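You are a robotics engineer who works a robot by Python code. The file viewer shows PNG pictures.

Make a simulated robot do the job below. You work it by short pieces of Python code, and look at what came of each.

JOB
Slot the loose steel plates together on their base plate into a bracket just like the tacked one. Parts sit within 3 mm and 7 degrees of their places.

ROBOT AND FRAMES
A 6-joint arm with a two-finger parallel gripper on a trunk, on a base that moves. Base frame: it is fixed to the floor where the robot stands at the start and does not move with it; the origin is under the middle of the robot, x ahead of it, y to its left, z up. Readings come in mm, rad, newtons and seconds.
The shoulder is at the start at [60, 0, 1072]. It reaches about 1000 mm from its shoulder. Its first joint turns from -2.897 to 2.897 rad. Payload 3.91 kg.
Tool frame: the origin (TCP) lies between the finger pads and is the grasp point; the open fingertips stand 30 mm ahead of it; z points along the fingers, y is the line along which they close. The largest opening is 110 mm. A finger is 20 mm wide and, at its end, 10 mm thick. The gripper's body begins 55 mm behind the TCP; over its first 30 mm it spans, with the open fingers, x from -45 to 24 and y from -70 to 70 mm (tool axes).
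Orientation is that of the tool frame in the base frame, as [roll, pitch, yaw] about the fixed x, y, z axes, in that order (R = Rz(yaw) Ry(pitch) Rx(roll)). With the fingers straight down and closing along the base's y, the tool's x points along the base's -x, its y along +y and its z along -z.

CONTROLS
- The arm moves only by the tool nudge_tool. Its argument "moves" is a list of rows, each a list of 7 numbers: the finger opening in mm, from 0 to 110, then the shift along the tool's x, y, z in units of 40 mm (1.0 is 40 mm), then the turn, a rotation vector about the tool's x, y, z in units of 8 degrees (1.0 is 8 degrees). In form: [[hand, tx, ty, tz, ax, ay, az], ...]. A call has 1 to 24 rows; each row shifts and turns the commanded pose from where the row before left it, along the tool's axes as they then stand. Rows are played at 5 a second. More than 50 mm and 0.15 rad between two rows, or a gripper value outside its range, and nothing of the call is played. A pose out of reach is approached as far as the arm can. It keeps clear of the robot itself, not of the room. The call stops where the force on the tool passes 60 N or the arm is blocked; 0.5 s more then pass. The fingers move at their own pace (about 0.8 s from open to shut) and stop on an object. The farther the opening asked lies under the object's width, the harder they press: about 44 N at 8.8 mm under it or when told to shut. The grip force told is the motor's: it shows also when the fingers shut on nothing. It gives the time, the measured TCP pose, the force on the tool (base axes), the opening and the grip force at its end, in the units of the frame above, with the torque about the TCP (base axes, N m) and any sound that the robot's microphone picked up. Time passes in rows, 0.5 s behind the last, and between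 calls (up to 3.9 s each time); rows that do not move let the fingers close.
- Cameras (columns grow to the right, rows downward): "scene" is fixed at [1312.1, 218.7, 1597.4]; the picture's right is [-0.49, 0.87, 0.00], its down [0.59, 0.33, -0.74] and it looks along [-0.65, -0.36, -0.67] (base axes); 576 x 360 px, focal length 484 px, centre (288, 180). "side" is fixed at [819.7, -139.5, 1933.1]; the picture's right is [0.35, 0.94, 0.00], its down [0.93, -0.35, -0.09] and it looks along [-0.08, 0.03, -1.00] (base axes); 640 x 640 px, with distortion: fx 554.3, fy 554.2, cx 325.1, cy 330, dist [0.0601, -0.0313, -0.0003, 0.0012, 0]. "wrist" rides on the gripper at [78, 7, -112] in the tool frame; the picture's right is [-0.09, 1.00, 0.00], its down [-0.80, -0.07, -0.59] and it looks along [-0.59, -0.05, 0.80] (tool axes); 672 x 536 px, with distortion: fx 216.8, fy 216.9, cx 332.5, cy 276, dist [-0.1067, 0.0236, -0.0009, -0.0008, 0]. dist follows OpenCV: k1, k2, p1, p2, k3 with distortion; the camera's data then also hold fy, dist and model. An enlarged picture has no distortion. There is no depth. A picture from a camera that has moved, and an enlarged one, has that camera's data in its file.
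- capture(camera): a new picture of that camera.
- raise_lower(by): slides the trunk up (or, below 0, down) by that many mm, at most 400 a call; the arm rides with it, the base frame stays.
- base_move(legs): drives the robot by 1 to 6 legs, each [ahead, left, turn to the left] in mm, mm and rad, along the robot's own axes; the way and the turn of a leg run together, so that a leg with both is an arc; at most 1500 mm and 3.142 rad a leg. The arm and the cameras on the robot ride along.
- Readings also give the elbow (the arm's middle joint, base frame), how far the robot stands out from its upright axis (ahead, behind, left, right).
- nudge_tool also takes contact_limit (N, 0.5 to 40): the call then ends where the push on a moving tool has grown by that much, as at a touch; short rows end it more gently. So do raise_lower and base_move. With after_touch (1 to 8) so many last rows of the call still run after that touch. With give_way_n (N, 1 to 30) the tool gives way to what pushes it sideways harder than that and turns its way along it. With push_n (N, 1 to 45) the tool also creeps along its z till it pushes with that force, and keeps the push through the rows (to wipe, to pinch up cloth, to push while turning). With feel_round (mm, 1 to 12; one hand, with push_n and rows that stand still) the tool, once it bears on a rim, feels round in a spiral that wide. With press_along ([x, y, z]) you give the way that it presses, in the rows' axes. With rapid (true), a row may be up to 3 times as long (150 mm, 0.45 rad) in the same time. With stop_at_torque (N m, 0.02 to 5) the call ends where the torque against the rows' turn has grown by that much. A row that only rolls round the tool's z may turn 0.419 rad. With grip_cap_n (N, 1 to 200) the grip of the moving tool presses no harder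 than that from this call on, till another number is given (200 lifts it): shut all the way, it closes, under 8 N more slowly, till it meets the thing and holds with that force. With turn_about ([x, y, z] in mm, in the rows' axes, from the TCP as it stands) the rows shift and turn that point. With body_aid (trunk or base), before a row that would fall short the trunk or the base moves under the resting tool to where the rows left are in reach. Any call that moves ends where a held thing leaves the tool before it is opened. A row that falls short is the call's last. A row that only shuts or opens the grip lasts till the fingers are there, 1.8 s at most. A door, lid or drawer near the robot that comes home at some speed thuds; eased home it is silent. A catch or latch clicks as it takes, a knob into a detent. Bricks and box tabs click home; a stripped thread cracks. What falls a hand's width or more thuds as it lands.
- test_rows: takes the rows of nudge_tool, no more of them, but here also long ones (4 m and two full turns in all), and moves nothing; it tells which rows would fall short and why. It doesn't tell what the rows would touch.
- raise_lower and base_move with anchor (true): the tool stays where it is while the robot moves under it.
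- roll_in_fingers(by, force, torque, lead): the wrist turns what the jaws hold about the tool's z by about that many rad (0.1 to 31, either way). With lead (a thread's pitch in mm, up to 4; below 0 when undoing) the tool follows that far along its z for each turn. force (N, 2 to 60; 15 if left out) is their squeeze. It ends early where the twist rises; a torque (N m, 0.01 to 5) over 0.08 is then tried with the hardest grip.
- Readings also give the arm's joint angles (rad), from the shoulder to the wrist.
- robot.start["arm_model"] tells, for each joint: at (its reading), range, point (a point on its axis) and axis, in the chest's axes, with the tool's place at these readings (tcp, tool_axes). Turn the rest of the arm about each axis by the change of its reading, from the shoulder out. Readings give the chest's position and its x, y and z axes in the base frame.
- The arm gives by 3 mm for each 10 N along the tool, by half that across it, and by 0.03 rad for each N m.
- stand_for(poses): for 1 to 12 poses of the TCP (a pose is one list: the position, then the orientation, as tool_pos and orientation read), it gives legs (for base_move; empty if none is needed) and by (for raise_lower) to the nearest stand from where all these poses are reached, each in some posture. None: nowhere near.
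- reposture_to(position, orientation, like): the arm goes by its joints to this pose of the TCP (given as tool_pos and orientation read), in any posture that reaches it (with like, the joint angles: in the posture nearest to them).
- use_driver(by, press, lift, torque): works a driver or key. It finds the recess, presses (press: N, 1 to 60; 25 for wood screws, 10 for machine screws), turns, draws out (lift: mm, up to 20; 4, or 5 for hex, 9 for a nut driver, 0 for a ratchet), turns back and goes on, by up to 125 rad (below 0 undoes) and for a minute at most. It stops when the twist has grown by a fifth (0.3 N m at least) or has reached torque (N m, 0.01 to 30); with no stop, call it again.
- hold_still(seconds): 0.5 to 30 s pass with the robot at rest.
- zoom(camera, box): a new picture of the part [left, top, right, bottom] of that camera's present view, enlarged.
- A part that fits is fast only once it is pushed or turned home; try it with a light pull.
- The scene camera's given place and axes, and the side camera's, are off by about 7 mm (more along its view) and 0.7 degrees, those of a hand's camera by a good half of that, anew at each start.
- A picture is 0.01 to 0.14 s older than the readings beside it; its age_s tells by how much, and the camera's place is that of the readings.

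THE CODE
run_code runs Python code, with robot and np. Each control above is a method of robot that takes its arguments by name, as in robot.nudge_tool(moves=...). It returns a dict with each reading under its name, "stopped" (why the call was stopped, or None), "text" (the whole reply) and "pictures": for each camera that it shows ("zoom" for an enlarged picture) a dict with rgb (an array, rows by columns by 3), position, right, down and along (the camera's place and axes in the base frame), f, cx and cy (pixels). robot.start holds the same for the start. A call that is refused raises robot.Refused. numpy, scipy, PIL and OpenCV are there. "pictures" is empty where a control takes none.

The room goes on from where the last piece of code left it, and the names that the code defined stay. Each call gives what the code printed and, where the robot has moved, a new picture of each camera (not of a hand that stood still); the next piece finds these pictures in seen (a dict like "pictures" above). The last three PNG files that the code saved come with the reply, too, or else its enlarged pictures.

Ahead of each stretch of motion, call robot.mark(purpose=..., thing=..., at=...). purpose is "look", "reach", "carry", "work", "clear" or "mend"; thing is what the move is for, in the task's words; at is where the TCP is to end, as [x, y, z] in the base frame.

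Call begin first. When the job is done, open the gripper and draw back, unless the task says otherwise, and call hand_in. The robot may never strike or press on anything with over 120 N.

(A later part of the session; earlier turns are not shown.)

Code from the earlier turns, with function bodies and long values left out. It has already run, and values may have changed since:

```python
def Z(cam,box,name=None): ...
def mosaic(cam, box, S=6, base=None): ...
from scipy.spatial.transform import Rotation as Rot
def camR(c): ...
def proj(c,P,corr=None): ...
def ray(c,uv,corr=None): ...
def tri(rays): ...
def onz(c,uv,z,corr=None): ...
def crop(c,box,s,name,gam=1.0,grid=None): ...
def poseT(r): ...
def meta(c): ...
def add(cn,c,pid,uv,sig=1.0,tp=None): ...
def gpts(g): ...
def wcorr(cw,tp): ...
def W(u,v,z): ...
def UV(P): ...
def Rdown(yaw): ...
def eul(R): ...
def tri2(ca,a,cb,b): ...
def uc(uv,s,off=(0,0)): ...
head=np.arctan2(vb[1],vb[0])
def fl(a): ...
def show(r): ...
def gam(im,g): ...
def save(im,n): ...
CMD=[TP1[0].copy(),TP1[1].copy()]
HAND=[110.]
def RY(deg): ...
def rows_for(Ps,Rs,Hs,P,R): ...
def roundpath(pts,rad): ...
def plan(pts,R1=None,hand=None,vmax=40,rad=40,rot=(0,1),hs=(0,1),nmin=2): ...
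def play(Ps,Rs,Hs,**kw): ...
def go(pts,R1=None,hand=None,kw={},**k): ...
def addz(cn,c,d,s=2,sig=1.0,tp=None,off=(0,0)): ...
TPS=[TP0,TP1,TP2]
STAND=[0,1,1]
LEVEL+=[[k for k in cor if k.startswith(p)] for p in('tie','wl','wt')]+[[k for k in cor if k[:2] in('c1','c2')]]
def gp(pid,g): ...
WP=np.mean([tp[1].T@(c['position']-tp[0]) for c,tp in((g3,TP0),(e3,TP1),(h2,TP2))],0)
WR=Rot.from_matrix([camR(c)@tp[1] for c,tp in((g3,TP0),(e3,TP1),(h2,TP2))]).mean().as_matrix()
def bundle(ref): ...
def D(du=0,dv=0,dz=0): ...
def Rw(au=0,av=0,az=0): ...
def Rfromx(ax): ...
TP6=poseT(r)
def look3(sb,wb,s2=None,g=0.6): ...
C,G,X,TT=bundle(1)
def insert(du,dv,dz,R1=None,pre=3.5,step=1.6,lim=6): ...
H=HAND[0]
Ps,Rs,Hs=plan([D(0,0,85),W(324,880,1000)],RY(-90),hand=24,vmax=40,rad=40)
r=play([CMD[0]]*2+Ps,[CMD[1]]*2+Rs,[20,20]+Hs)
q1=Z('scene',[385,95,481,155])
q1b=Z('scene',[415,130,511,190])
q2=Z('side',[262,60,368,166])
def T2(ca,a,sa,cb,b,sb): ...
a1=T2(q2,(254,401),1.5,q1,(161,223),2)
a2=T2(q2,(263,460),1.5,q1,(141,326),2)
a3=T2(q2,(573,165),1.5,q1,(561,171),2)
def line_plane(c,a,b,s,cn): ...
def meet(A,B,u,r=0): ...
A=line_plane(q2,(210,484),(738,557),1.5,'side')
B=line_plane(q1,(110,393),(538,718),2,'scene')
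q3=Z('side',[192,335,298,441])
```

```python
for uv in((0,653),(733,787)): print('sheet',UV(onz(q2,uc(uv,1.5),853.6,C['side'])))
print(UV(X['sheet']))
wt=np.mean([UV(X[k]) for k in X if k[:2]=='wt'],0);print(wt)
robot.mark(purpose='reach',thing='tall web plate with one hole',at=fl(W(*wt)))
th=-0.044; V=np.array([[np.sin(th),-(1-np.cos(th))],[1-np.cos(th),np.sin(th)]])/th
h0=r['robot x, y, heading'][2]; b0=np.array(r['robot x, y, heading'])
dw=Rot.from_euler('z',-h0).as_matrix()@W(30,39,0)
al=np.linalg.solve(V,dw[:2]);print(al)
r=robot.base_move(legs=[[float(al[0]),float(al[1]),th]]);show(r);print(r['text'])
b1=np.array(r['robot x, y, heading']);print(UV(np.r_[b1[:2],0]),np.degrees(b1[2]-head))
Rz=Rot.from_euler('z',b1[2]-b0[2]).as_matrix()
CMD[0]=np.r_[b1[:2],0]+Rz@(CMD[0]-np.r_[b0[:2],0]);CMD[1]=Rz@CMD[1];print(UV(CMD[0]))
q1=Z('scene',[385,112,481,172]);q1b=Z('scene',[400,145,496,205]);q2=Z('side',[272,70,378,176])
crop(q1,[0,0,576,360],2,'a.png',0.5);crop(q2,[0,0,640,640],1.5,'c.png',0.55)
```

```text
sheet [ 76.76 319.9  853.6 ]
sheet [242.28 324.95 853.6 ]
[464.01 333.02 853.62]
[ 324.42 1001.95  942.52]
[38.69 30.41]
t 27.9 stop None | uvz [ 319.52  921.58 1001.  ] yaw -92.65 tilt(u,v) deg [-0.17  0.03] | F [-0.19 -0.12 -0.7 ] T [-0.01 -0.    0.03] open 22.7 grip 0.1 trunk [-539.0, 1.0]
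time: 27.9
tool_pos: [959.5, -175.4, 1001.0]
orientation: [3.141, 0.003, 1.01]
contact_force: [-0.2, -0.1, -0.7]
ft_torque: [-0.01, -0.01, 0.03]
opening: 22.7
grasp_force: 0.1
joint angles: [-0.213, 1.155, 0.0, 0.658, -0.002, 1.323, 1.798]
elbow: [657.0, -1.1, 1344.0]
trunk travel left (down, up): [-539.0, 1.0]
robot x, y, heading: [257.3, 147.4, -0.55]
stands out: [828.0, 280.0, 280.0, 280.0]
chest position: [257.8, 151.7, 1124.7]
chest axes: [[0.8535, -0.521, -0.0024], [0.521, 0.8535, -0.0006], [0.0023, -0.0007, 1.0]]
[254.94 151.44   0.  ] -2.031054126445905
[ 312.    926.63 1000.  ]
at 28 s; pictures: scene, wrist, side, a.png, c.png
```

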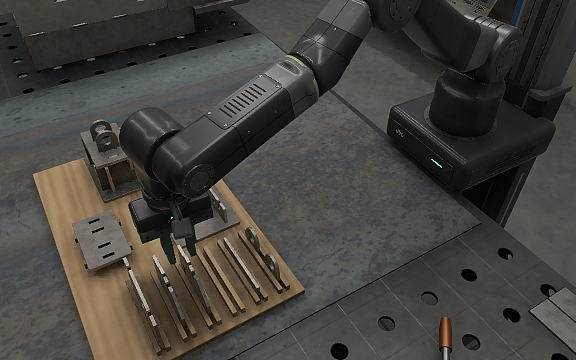

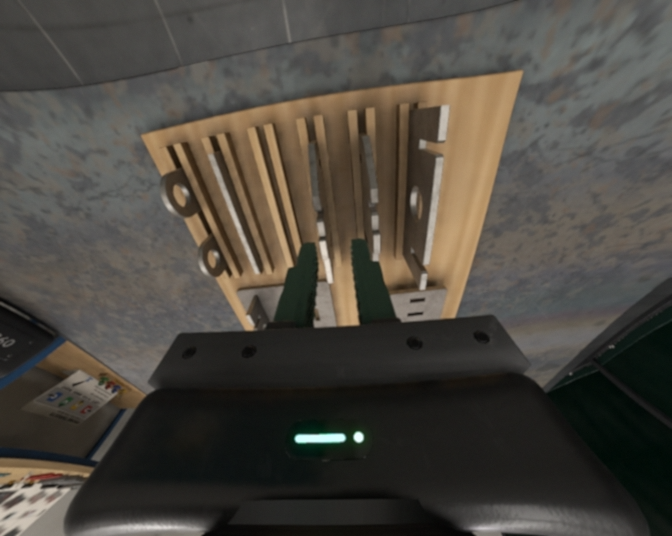

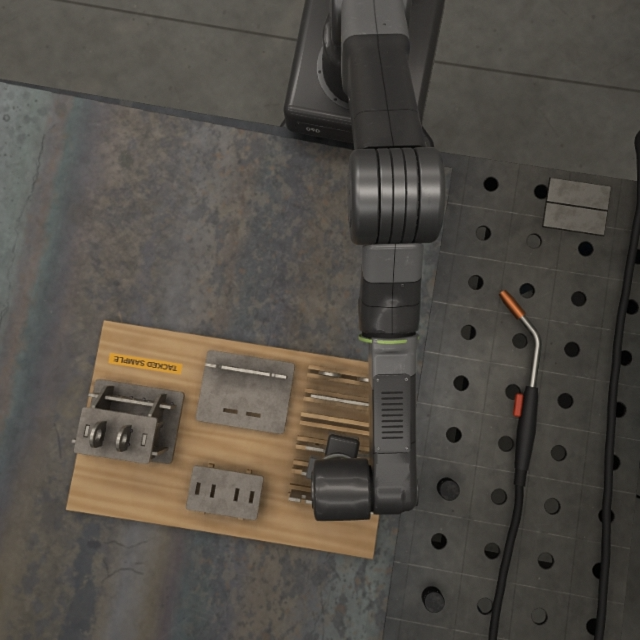

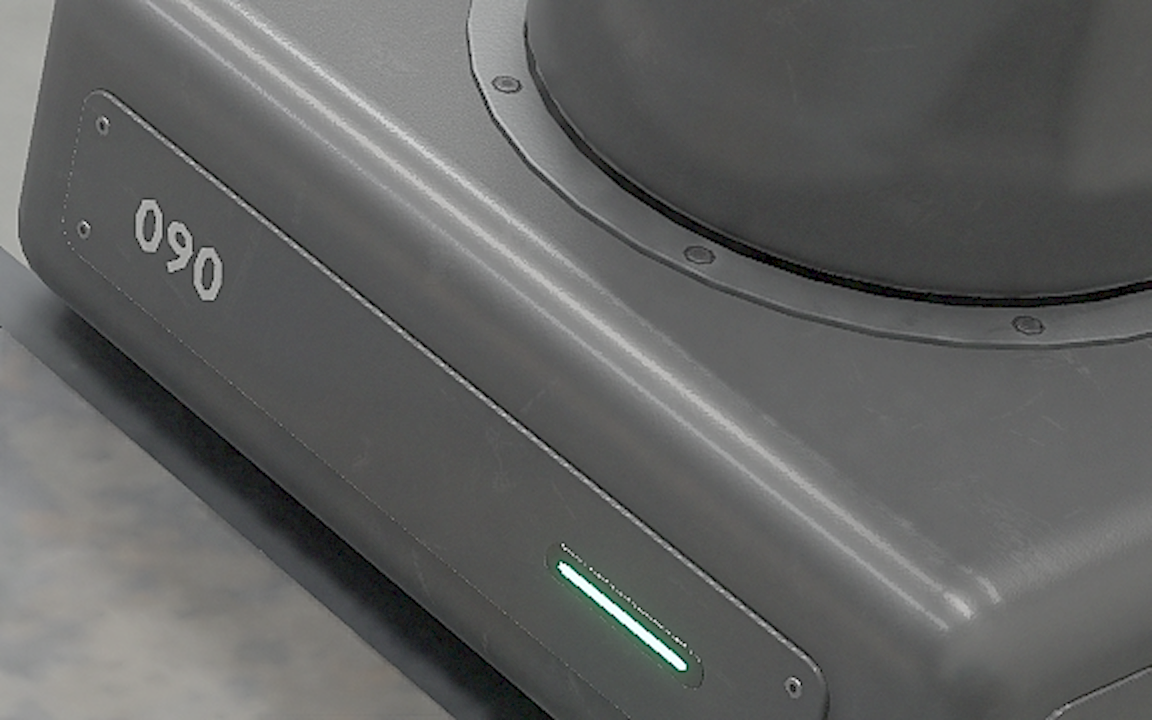

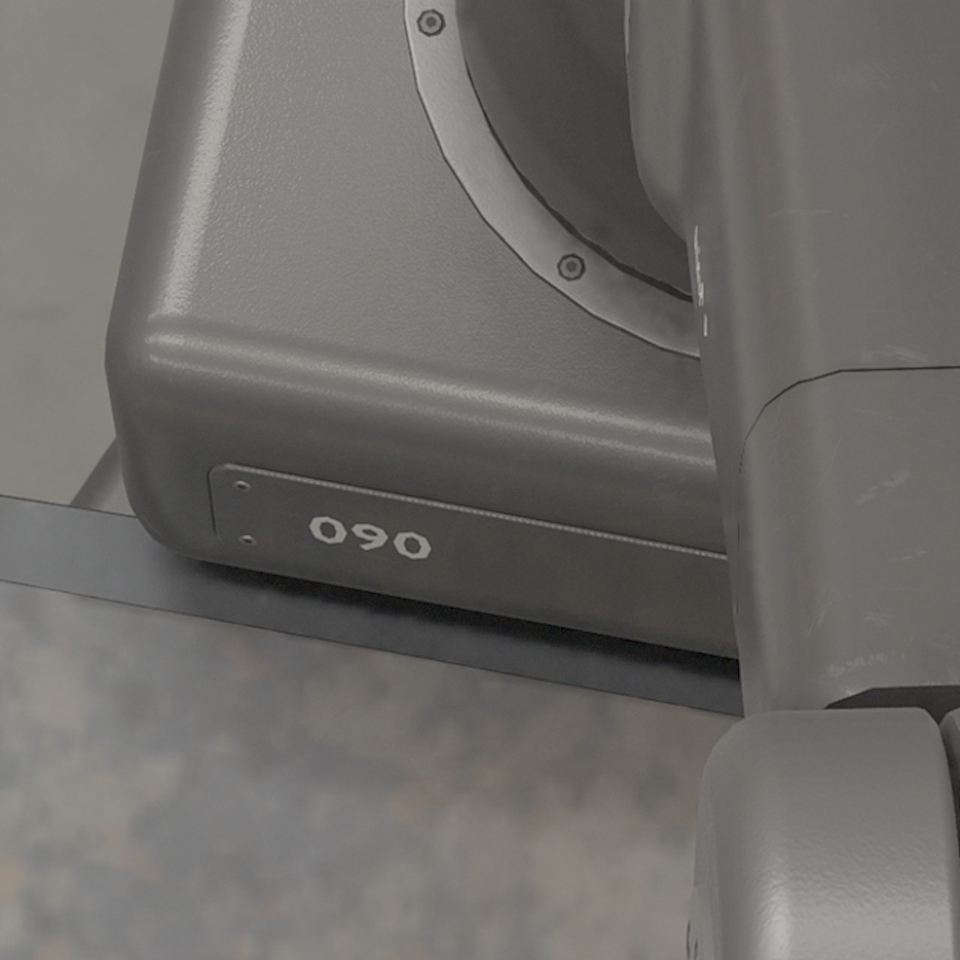

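```python
print(T2(q2,(241,485),1.5,q1,(103,125),2),T2(q2,(248,539),1.5,q1,(84,229),2))
CMD[0],CMD[1]=poseT(r)
def Rtilt(tv,yaw=-90,tu=0):
    z=W(np.tan(np.radians(tu)),np.tan(np.radians(tv)),-1);z/=np.linalg.norm(z)
    x=RY(yaw)[:,0];x=x-z*(x@z);x/=np.linalg.norm(x);return np.stack([x,np.cross(z,x),z],1)
def test(poses):
    P,R=CMD;rows=[]
    for p,q in poses:
        rows.append([float(HAND[0])]+fl(R.T@(p-P)/40)+fl(np.degrees(Rot.from_matrix(R.T@q).as_rotvec())/8));P,R=p,q
    return robot.test_rows(moves=rows)['text']
R1=Rtilt(3.0)
Pg=W(wt[0],wt[1],872.3)-R1[:,2]*60.3; Ph=Pg-R1[:,2]*54
print(UV(Pg),UV(Ph))
s=test([(Ph,R1),(Pg,R1),(Pg+W(0,3,0),R1),(Pg+W(0,6,0),R1),(Pg+W(0,9,0),R1),(Pg+W(0,12,0),R1),(Pg+W(0,15,0),R1),(Pg+W(0,20,0),R1)]);print(s)
r=go([Ph+W(0,-1,14),Ph],R1,hand=22,vmax=20,rad=20);TP9=poseT(r);print(r['joint angles'])
l1,l2,_=look3((95,255),[130,80,440,330])
```

```text
(array([153.96, 317.31, 912.24]), np.float64(0.0)) (array([154.11, 317.19, 886.26]), np.float64(0.14))
[324.42 998.79 932.52] [324.42 995.97 986.44]
would fall short: row 7, 8 (row 7: joint 3 at its end (1 is at the shoulder); short by 5.0 mm and 0.0 rad; no clear posture reaches the last pose from here; it does with the base 100.0 mm ahead and 0.0 to the left; it does with the tool turned by [0.14, -0.506, 0.017] rad about the base axes; with body_aid the robot looks for a place from which the rows are in reach)
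t 29.7 stop None | uvz [324.13 995.37 986.8 ] yaw -90.01 tilt(u,v) deg [-0.06  3.18] | F [-0.42  0.47  0.4 ] T [ 0.01 -0.03  0.  ] open 22.7 grip 0.0 trunk [-539.0, 1.0]
   joints allow a turn about the tool's z of [1.222, -4.712]
   meas-cmd [-0.28 -0.6   0.36] [-0.19 -0.06 -0.01] 6 rows
[-0.204, 1.4, 0.0, 0.183, -0.009, 1.503, 1.744]
at 30 s; pictures: scene, wrist, side, a.png, b.png
```

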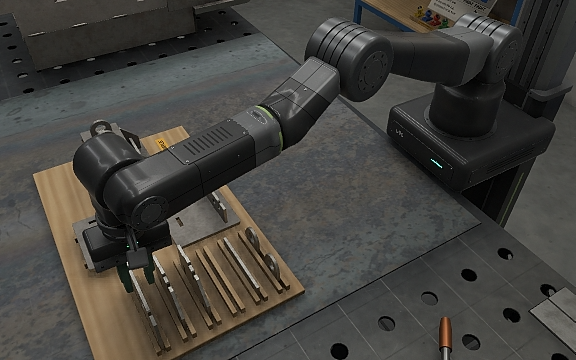

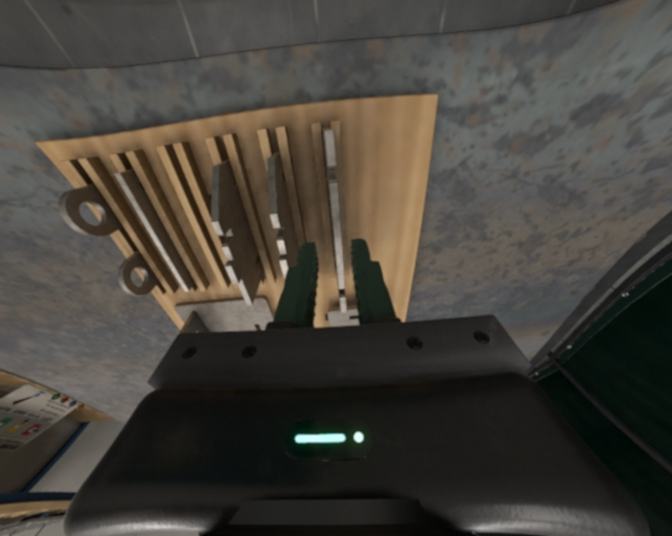

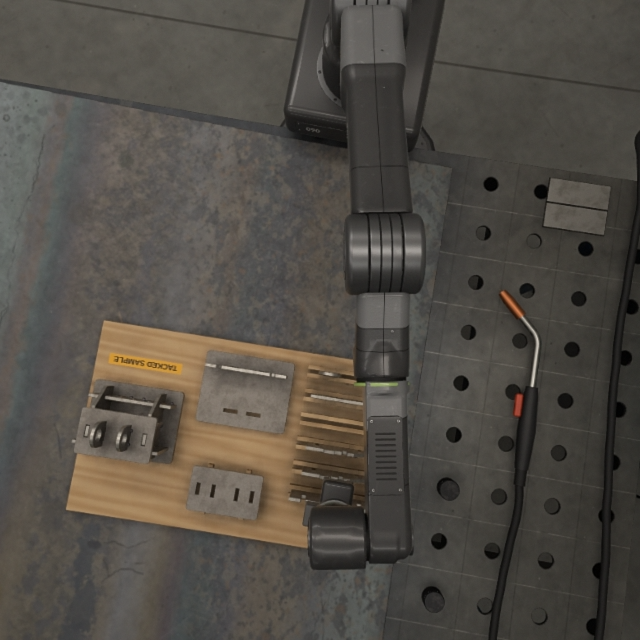

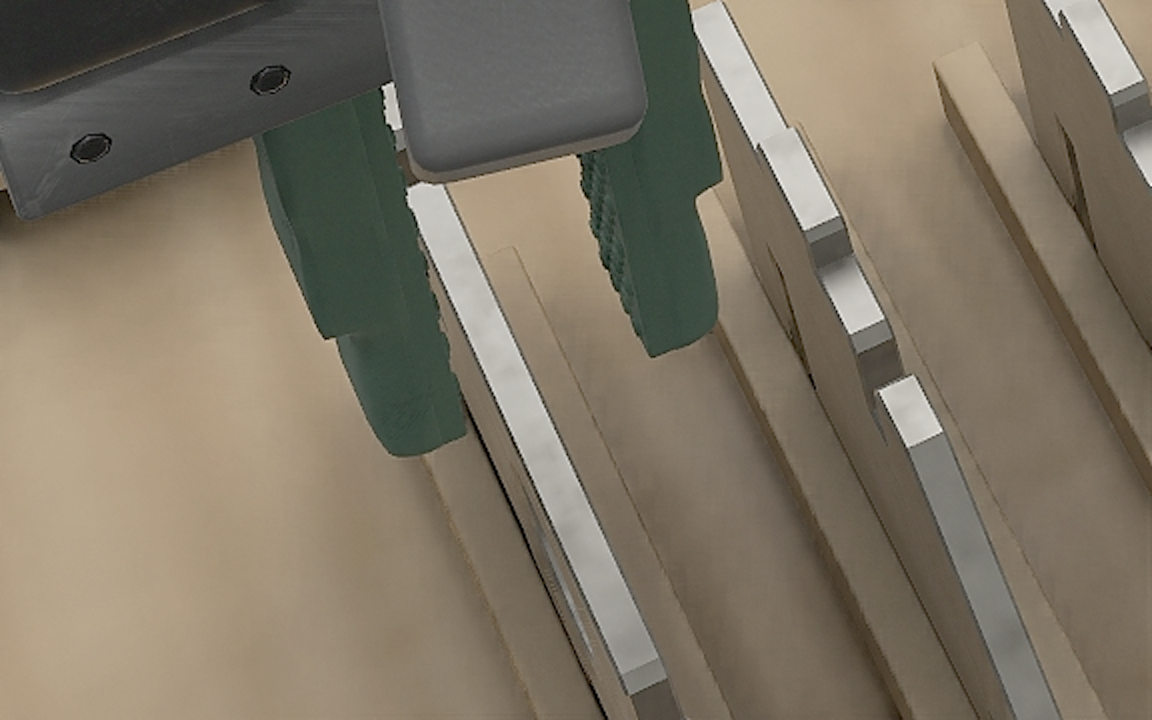

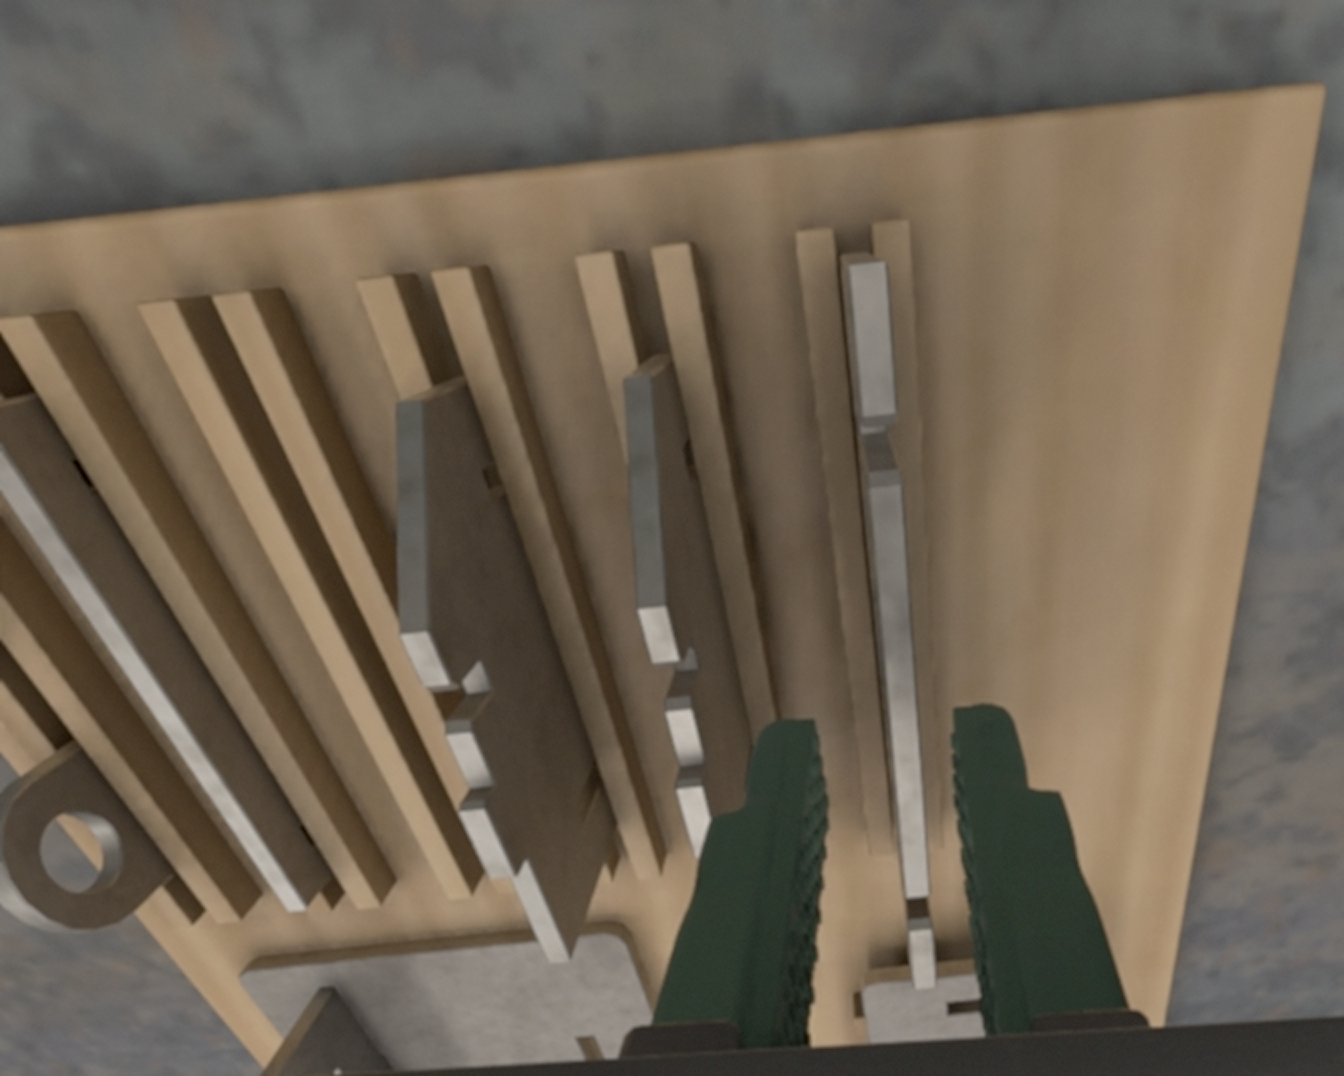

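```python
addz('scene',l1,{'gH':(91,148.5),'gG':(270,80.5),'gt++22.7':(465,433),'gt+-22.7':(650,358)},tp=TP9)
addz('wrist',l2,{'brd4':(1326,85),'wt_tr':(849,265),'wt_br':(886,262),'wt_tl':(914,989),'wt_bl':(935,988),'c2_tr':(638,609),'c2_br':(665,607),'c1_tr':(400,634),'c1_br':(428,632),'c1_tl':(551,962),'c1_bl':(570,961),'tie_tl':(286,912),'tie_bl':(304,911),'gt+-22.7':(814,719),'gt++22.7':(954,708)},tp=TP9)
TPS.append(TP9);STAND.append(2)
C,G,X,TT=bundle(1)
wt=np.mean([UV(X[k]) for k in X if k[:2]=='wt'],0)
P,R=TT[-1]
print(wt,UV(P),np.degrees(UV(R.T)))
for k in X:
    if k[:2]=='wt': print(k,UV(X[k]),R.T@(X[k]-P))
def wray(c,uv,T):
    d=np.array([(uv[0]-c['cx'])/c['f'],(uv[1]-c['cy'])/c['f'],1.]);d=Rot.from_rotvec(C['wrist'][3:]).as_matrix()@WR.T@d
    return T[0]+T[1]@(WP+C['wrist'][:3]),T[1]@d/np.linalg.norm(d)
def atz(ra,z): return ra[0]+ra[1]*(z-ra[0][2])/ra[1][2]
for uv in((796,232),(833,229),(872,224),(909,221)): print(UV(atz(wray(l2,uc(uv,2),TT[-1]),879.2)))
print('groove in tool',R.T@(W(wt[0],wt[1],872.3)-P))
```

```text
side wl_bl None [-0.28 -1.94]
scene lab1 None [-2.01  1.32]
wrist wl_bl 1 [2.51 1.95]
wrist gt--110 1 [-0.66 -2.19]
wrist gt+-6 3 [ 2.68 -0.51]
scene gt++22.7 6 [-0.2   1.83]
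cost 87.47578758901594 413
[  2.23  -0.94   2.51  -4.12  -3.11  -2.34   0.97  -3.56   1.32   7.08  -0.12  -0.75   0.26  -2.38   8.21  -0.41  -4.15  -2.93  22.94  46.01  25.31 -64.63
   9.08   1.24]
[1.57 1.38 2.39 1.27 1.43 1.93 1.59 1.52 1.72 0.89 1.11 1.93 0.38 0.17 0.51 1.12 1.85 1.59 0.36 0.15 0.12 0.47 0.23 0.11]
[-0.48  0.06  0.72 -0.   -0.    0.    0.62  0.13  0.35] [1.89 1.93 2.94 0.01 0.01 0.01 1.78 2.36 2.57]
vis-read [-0.19 -0.94 -0.07] [-0.05 -0.01  0.08]
vis-read [0.78 1.35 0.66] [-0.1  -0.06  0.05]
vis-read [ 0.07 -0.19  0.13] [-0.04 -0.06  0.08]
vis-read [ 0.07 -0.13 -1.28] [ 0.01 -0.    0.01]
vis-read [ 0.62 -0.34 -0.52] [-0.03 -0.06  0.04]
vis-read [ 0.99 -1.04  0.44] [-0.02 -0.03 -0.01]
vis-read [ 1.05  0.83 -0.8 ] [ 0.02 -0.02  0.02]
[ 324.5  1001.81  942.43] [325.19 996.2  986.  ] [[ 57.3   -0.01  -0.08]
 [  0.01  57.21   3.16]
 [ -0.08   3.16 -57.21]]
wt_bl [ 249.34 1004.23  942.45] [-75.79   5.6   44.02]
wt_br [ 399.57 1004.42  942.41] [74.44  5.82 43.88]
wt_tl [249.43 999.27 942.45] [-75.7    0.65  43.76]
wt_tr [399.63 999.32 942.42] [74.5   0.72 43.59]
[404.36 990.3  879.2 ]
[404.2  997.82 879.2 ]
[ 404.32 1005.77  879.2 ]
[ 404.15 1013.29  879.2 ]
groove in tool [ -0.54  -0.67 113.84]
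at 30 s; pictures: none, as the robot has not moved
```

```python
def DT(x=0,y=0,z=0): return CMD[0]+CMD[1]@np.array([x,y,z],float)
Ps,Rs,Hs=plan([DT(-0.6,-0.5,15),DT(-0.6,-0.5,53.5)],vmax=14,rad=10)
Ps+=[Ps[-1]]*3;Rs+=[Rs[-1]]*3;Hs+=[Hs[-1],0,0]
r=play(Ps,Rs,Hs);TP10=poseT(r)
k1=Z('wrist',[270,100,400,260]);k2=Z('scene',[100,275,196,335])
crop(k1,[0,0,672,536],1.2,'a.png',0.7);crop(k2,[0,0,576,360],2,'b.png',0.6)
```

```text
t 31.9 stop None | uvz [323.01 997.84 932.9 ] yaw -90.19 tilt(u,v) deg [-0.01  3.13] | F [-0.31  0.06  0.4 ] T [ 0.03 -0.01 -0.01] open 6.1 grip 44.2 trunk [-539.0, 1.0]
   mean force [-0.22, 0.05, -0.17]
   joints allow a turn about the tool's z of [1.222, -4.712]
   meas-cmd [-0.81 -0.43 -0.09] [-0.13 -0.   -0.19] 9 rows
at 32 s; pictures: scene, wrist, side, a.png, b.png
```

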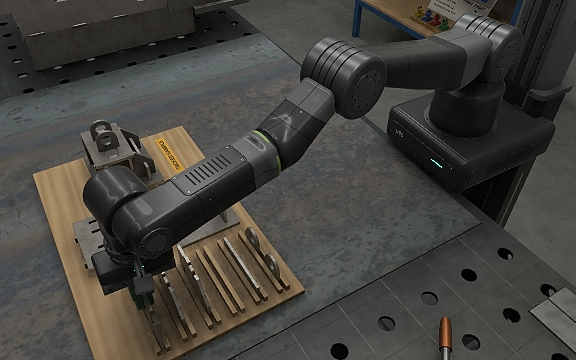

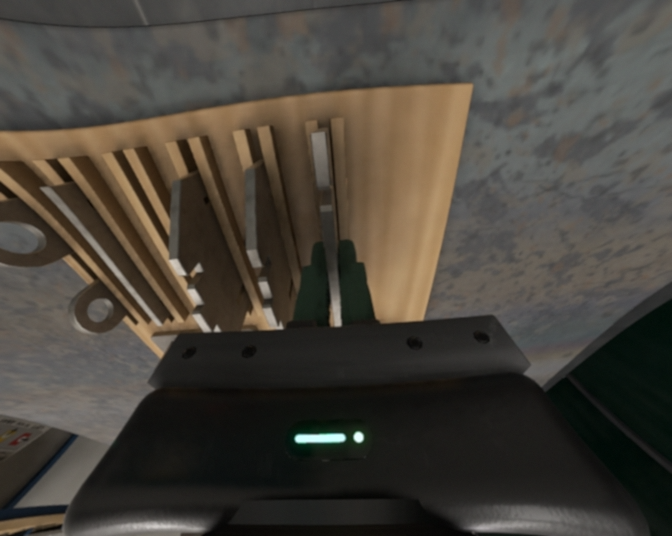

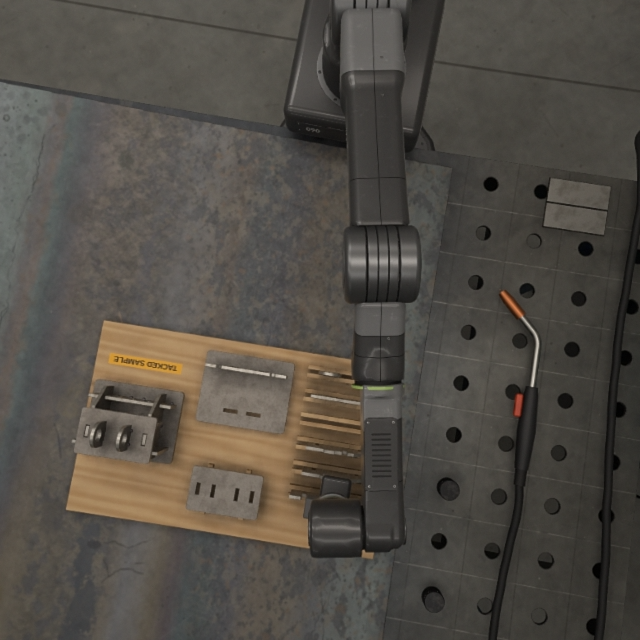

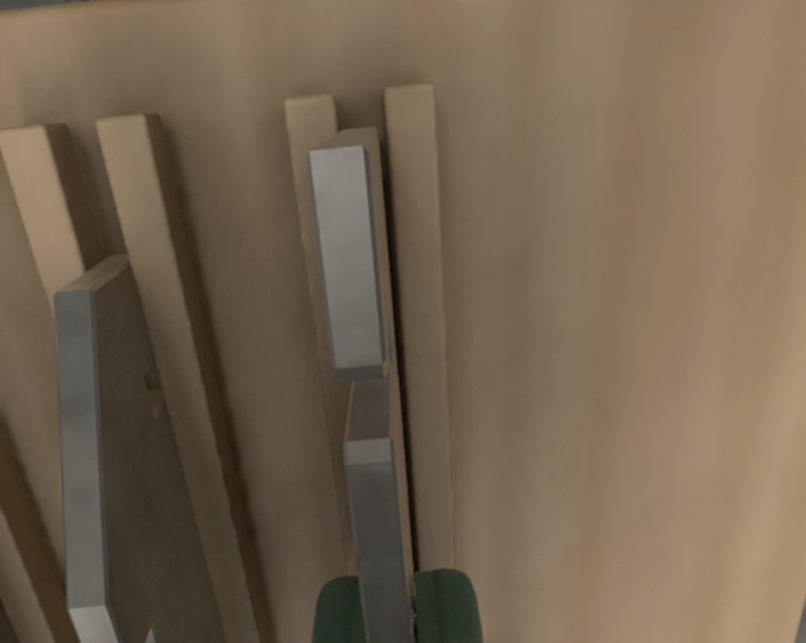

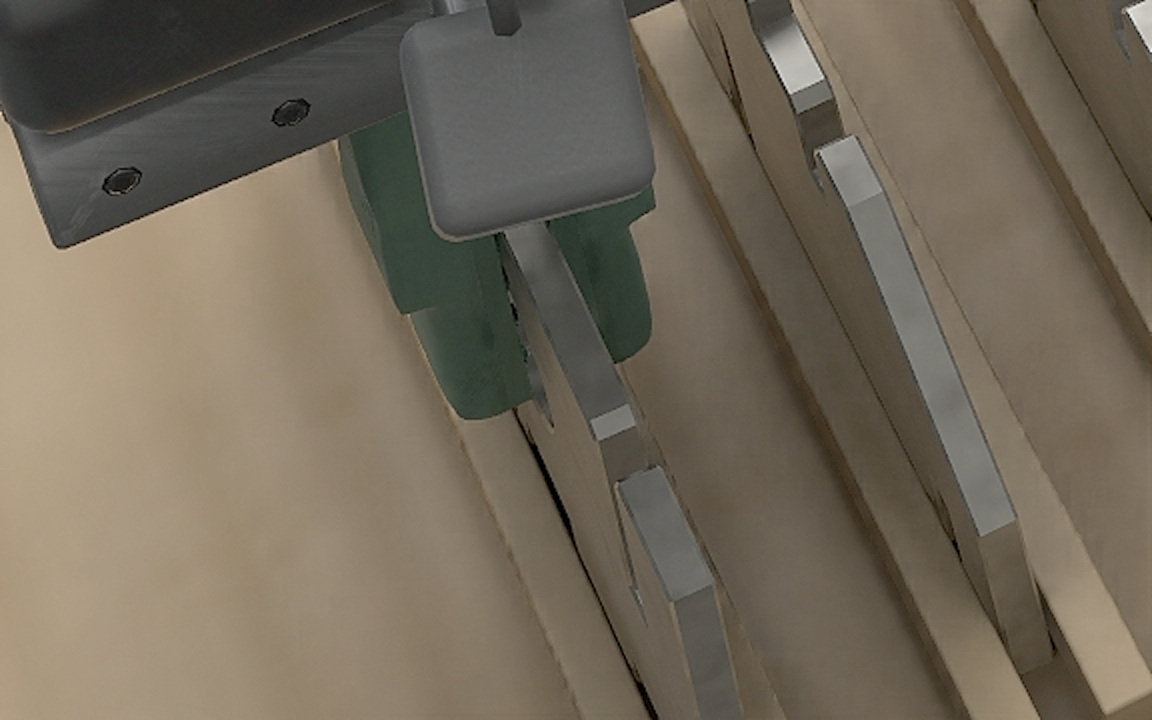

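```python
c0=UV(CMD[0]);print(c0)
tg=np.array([132.0,874.6,c0[2]+13.5])
robot.mark(purpose='carry',thing='tall web plate into the far slots of the base plate',at=fl(W(tg[0],tg[1],tg[2]-12)))
r=go([DT(0,0,-34),W(150,985,c0[2]+34),W(tg[0],tg[1],c0[2]+32),W(*tg)],RY(-90),vmax=24,rad=[16,45,18],rot=(0.45,0.9));TP11=poseT(r)
l1,l2,_=look3((128,178),[170,100,420,310])
```

```text
[323.82 998.27 932.99]
t 36.5 stop None | uvz [132.09 874.3  947.8 ] yaw -89.96 tilt(u,v) deg [0.06 0.09] | F [-0.19  0.68 -5.  ] T [-0.   -0.01  0.01] open 6.1 grip 43.8 trunk [-539.0, 1.0]
   joints allow a turn about the tool's z of [1.396, -4.363]
   meas-cmd [ 0.09 -0.3   1.31] [-0.09  0.06  0.04] 18 rows
at 37 s; pictures: scene, wrist, side, a.png, b.png
```

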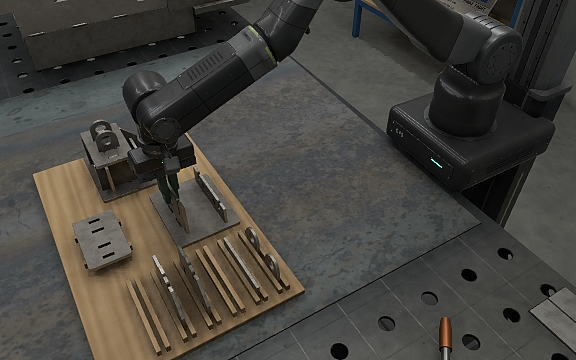

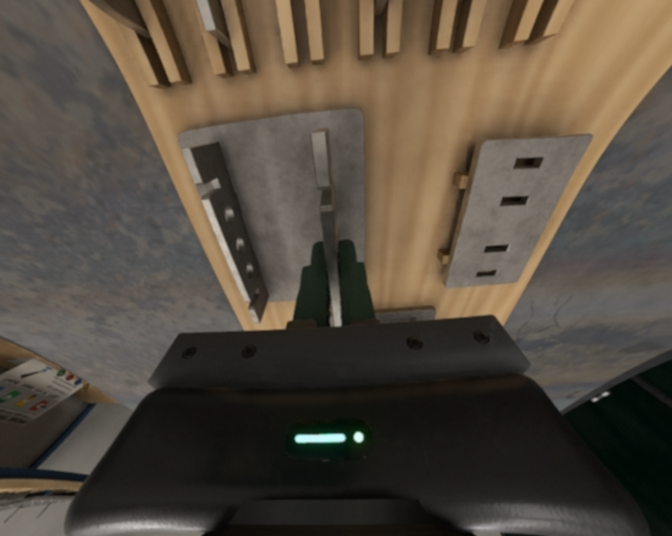

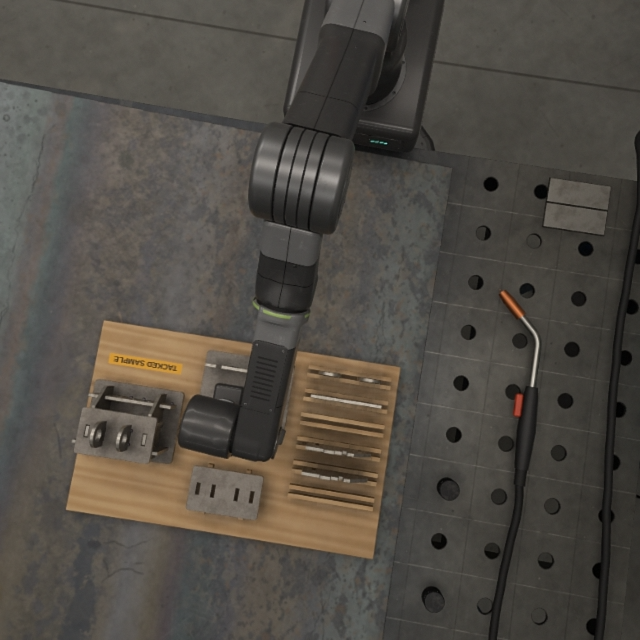

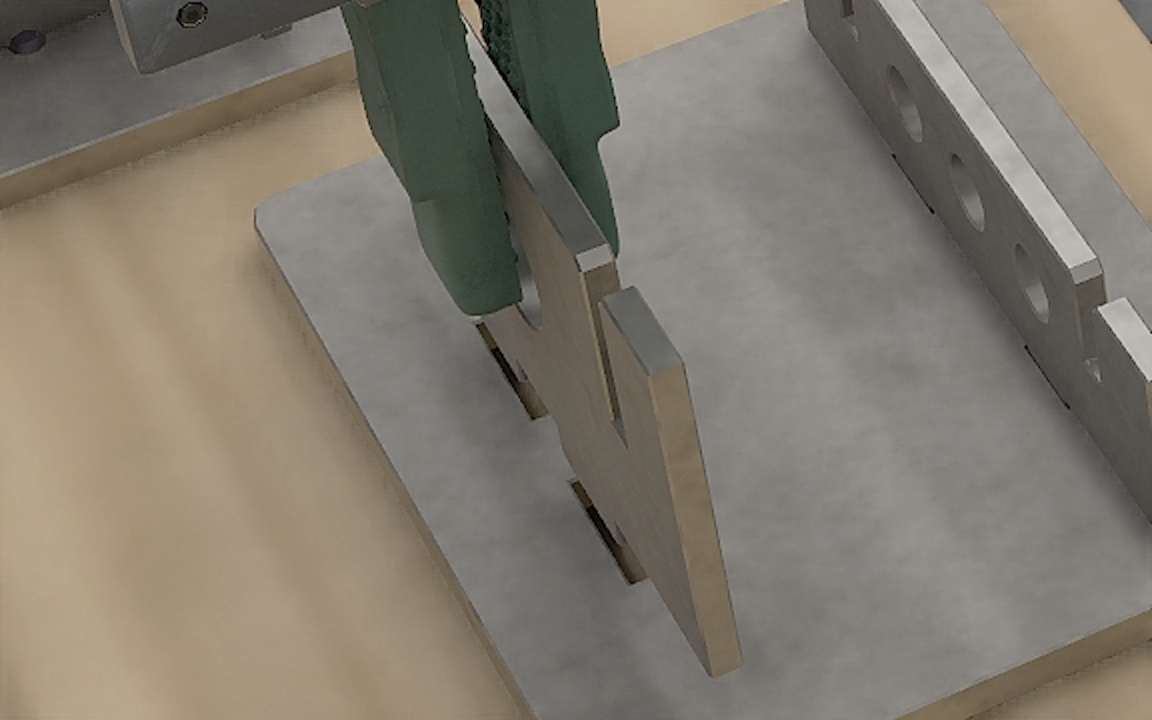

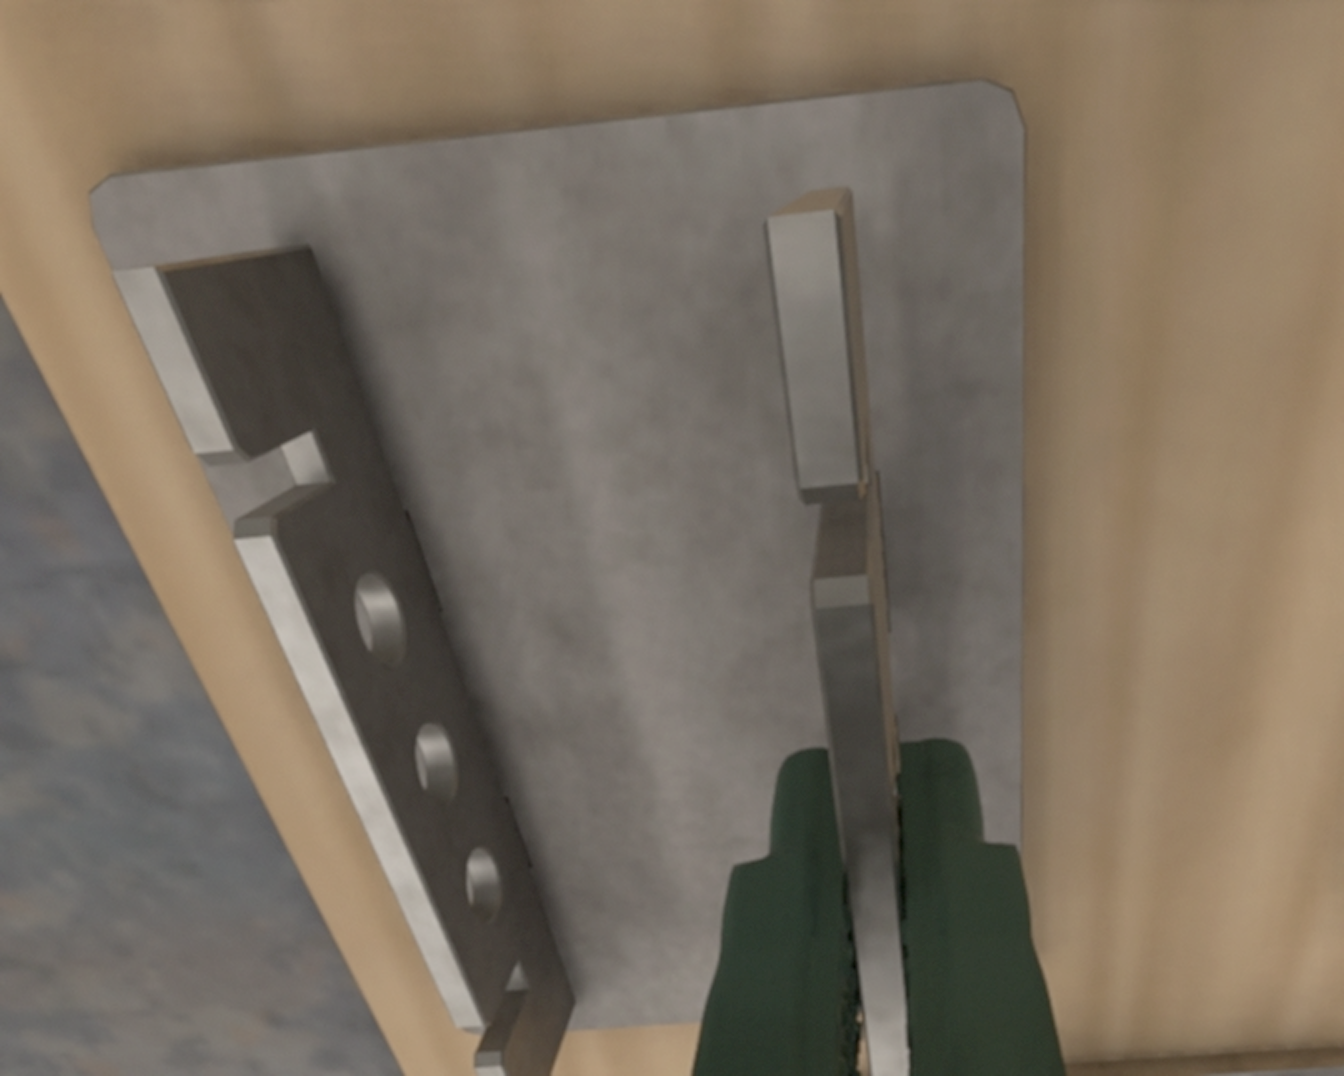

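```python
m1,m2,_=look3((145,160),[430,120,610,300])
crop(m2,[0,0,672,538],1.5,'b.png',0.7)
```

```text
at 37 s; pictures: a.png, b.png
```

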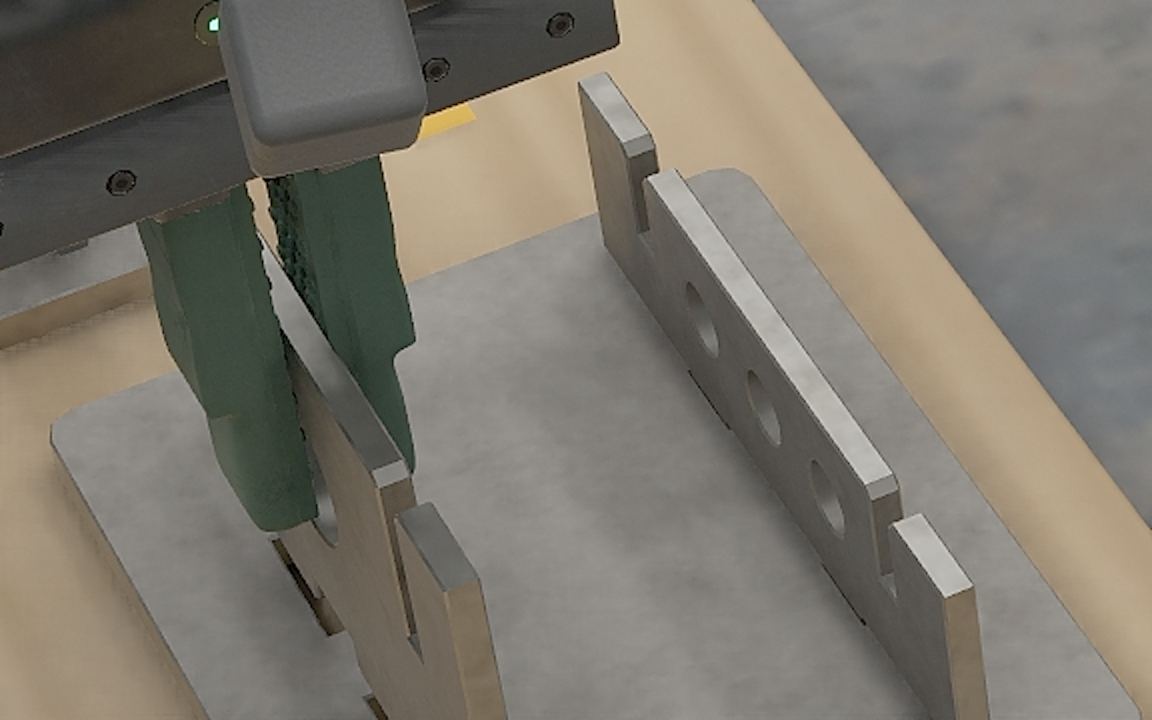

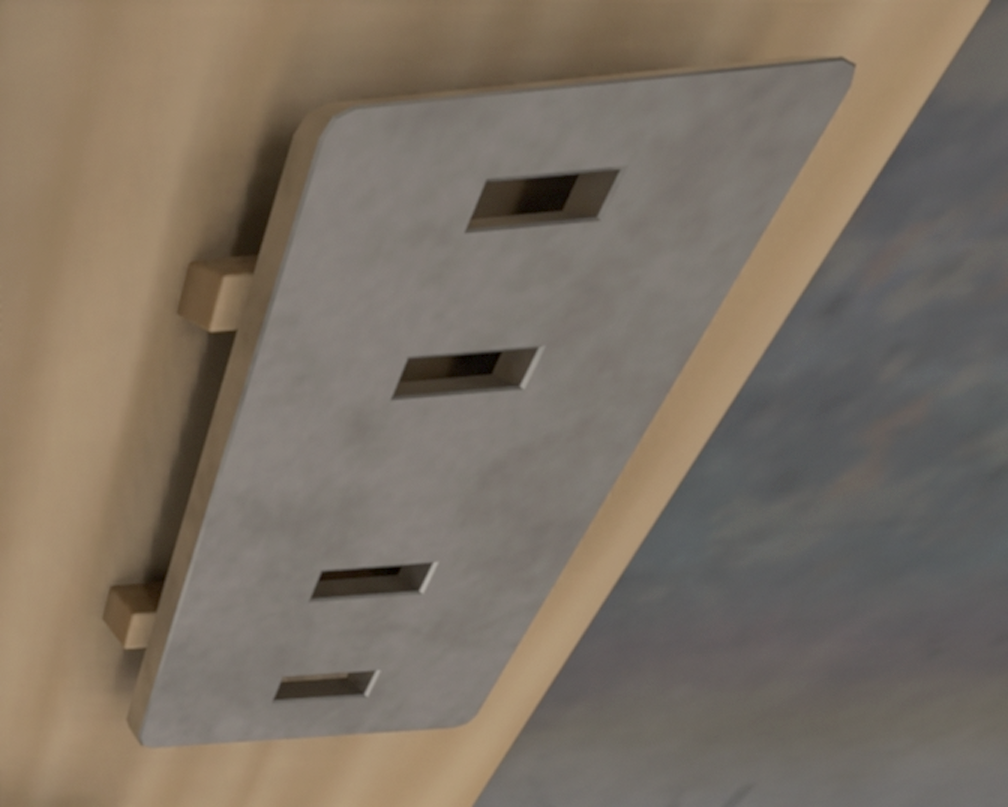

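```python
addz('scene',l1,{'gH':(192,14.5)},tp=TP11);addz('scene',m1,{'gG':(121.5,182.5),'gF':(436,69.5),'gE':(560,25)},tp=TP11)
addz('scene',m1,{'L_tl':(605,72),'L_bl':(580,82),'L_tr':(974,586),'L_br':(945,598)})
addz('side',q3,{'L_tl':(163,338),'L_bl':(158,372),'L_tr':(1136,492),'L_br':(1131,527),'bc1':(1232,353),'bc2':(1097,1189)})
addz('scene',l1,{'t3_tr':(683,364),'t3_br':(650,376),'t3_tb':(743,666),'t3_bb':(714,678),'t3_tn':(607,243),'t3_bn':(576,254)})
addz('wrist',l2,{'t3_tr':(769,217),'t3_br':(834,210),'t3_tb':(806,192),'t3_bb':(849,188),'t3_tn':(816,609),'t3_bn':(869,604),'L_tr':(113,271),'L_br':(157,267),'bc1':(90,193),'bc2':(1014,92),'lB_br':(879,471),'lB_bl':(891,631)},tp=TP11)
addz('wrist',m2,{'d4_tr':(486,180),'d4_br':(625,167),'d4_tl':(464,234),'d4_bl':(600,221),'d1_tr':(282,677),'d1_br':(381,669),'d1_tl':(273,702),'d1_bl':(369,696)},s=1.5,tp=TP11)
TPS.append(TP11);STAND.append(2);LEVEL[1]+=['bc1','bc2']
C,G,X,TT=bundle(1)
def pr(pre,T=None):
    T=TT[-1] if T is None else T
    for k in X:
        if k.startswith(pre): print(k,UV(X[k]),T[1].T@(X[k]-T[0]))
def mean(*pre): return np.mean([UV(X[k]) for k in X if k.startswith(pre)],0)
pr('t3');pr('L_');print(mean('sA','sB'),mean('lA','lB'),mean('L_'),UV(TT[-1][0]),UV(TT[-1][0]+TT[-1][1]@[0,0,66]));print(np.degrees(UV(TT[-1][1].T)))
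```

```text
side brd1 None [-2.27  0.09]
scene brd1 None [2.23 3.16]
side brd2 None [2.16 0.73]
scene brd3 None [2.89 4.38]
scene d1_tr None [1.   1.86]
scene d1_br None [0.89 1.95]
scene d4_tr None [0.76 1.84]
scene d4_br None [0.95 1.96]
side tie_tr None [1.91 0.5 ]
side wl_bl None [-0.36 -2.31]
side wl_tr None [ 1.93 -0.01]
scene cp2 None [ 1.9 -0.4]
wrist brd1 0 [0.79 2.52]
wrist lab2 0 [2.19 3.2 ]
side lab2 None [-2.17 -0.55]
scene lab1 None [-0.53  3.71]
scene lab2 None [0.72 2.92]
scene gB 0 [-1.34 -2.  ]
scene gC 0 [-0.67 -2.48]
wrist gE 0 [-0.18 -4.24]
wrist gF 0 [-1.38 -4.69]
wrist gG 0 [-1.98 -4.85]
wrist gH 0 [-3.51 -3.99]
scene gA 1 [-3.42  0.09]
scene gC 1 [-2.98 -0.81]
scene gD 1 [-3.28 -1.05]
wrist brd2 1 [-1.25  2.97]
wrist wl_bl 1 [2.31 4.65]
wrist wl_br 1 [0.83 1.85]
wrist tie_bl 1 [0.99 2.37]
wrist brd1 1 [0.11 2.58]
wrist lab1 1 [-0.53  2.42]
wrist cp2 1 [-1.91  1.92]
scene gG 2 [-1.87 -1.16]
wrist gt--110 1 [-0.72 -4.01]
wrist gt+-6 3 [ 2.12 -0.72]
side w2_tr None [2.72 1.27]
wrist c1_tl 4 [-2.11 -1.26]
scene gt++22.7 6 [-0.67  1.96]
scene L_tl None [ 5.48 -6.25]
scene L_bl None [ 5.05 -6.34]
scene L_tr None [ 4.86 -5.2 ]
scene L_br None [ 4.69 -4.92]
side L_tl None [ 2.9  -5.81]
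side L_bl None [ 3.01 -6.17]
side L_tr None [ 2.32 -5.15]
side L_br None [ 2.05 -5.21]
side bc1 None [  7.85 -17.66]
side bc2 None [ 3.98 -6.27]
scene t3_tr None [-1.94 -6.46]
scene t3_br None [-0.8  -6.85]
scene t3_tb None [-0.34 -6.9 ]
scene t3_bb None [-1.28 -6.4 ]
scene t3_tn None [-0.81 -3.31]
scene t3_bn None [-0.58 -3.28]
wrist t3_tr 7 [ 0.36 -2.76]
wrist t3_br 7 [ 1.15 -2.65]
wrist t3_tb 7 [ 2.64 -3.41]
wrist t3_bb 7 [ 1.71 -3.85]
wrist t3_tn 7 [0.49 2.45]
wrist t3_bn 7 [0.84 2.17]
wrist L_tr 7 [-8.25  1.71]
wrist L_br 7 [-7.94  1.17]
wrist bc1 7 [-8.9   0.32]
wrist bc2 7 [-7.91 -2.64]
wrist lB_br 7 [1.49 2.02]
cost 640.7884342193397 459
[  2.66  -1.95   2.07  -3.12  -2.62  -2.25   0.57  -0.41   0.01   3.28  -0.06   0.05  -0.15  -2.01   6.9    0.23  -0.64  -1.36  22.84  46.05  25.37 -65.03
   8.71   1.34]
[1.69 1.51 2.33 1.43 1.55 1.99 1.61 1.57 1.75 1.09 1.24 1.98 0.42 0.2  0.55 1.26 1.9  1.74 0.4  0.15 0.13 0.52 0.29 0.11]
[-0.35  0.19  0.46  0.   -0.05  0.    0.32  0.34  0.36] [1.89 1.93 2.95 0.01 0.04 0.01 1.49 1.95 2.29]
vis-read [ 0.07 -0.87 -0.67] [-0.    0.02  0.05]
vis-read [ 1.17  1.46 -0.23] [-0.04 -0.    0.03]
vis-read [ 0.06 -0.62 -0.83] [-0.   -0.01  0.01]
vis-read [ 0.53 -0.49 -1.4 ] [-0.   -0.01  0.  ]
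vis-read [ 0.39 -0.73 -1.06] [-0.   -0.01  0.01]
vis-read [ 0.82 -1.34 -0.22] [ 0. -0.  0.]
vis-read [ 0.98  0.46 -1.53] [-0.   -0.01  0.02]
vis-read [ 0.98 -0.14  0.13] [0.02 0.01 0.02]
t3_bb [209.71 877.45 893.6 ] [76.57  3.3  54.42]
t3_bn [177.8  877.06 960.47] [ 44.74   2.96 -12.49]
t3_br [208.83 877.25 962.19] [ 75.77   3.18 -14.17]
t3_tb [209.66 872.13 893.56] [76.53 -2.02 54.46]
t3_tn [177.58 871.97 960.1 ] [ 44.52  -2.14 -12.12]
t3_tr [208.85 872.28 962.01] [ 75.79  -1.79 -14.  ]
L_bl [ 59.78 795.35 918.08] [-73.24 -78.93  29.68]
L_br [208.77 795.64 916.33] [ 75.75 -78.48  31.59]
L_tl [ 59.59 790.29 918.01] [-73.42 -84.    29.74]
L_tr [208.74 790.31 916.41] [ 75.73 -83.81  31.51]
[133.58 794.25 874.36] [133.46 874.26 874.41] [134.22 792.9  917.21] [133.07 874.17 947.93] [133.15 874.24 881.93]
[[ 57.3   -0.06   0.07]
 [  0.06  57.3    0.07]
 [  0.07   0.07 -57.3 ]]
at 37 s; pictures: none, as the robot has not moved
```

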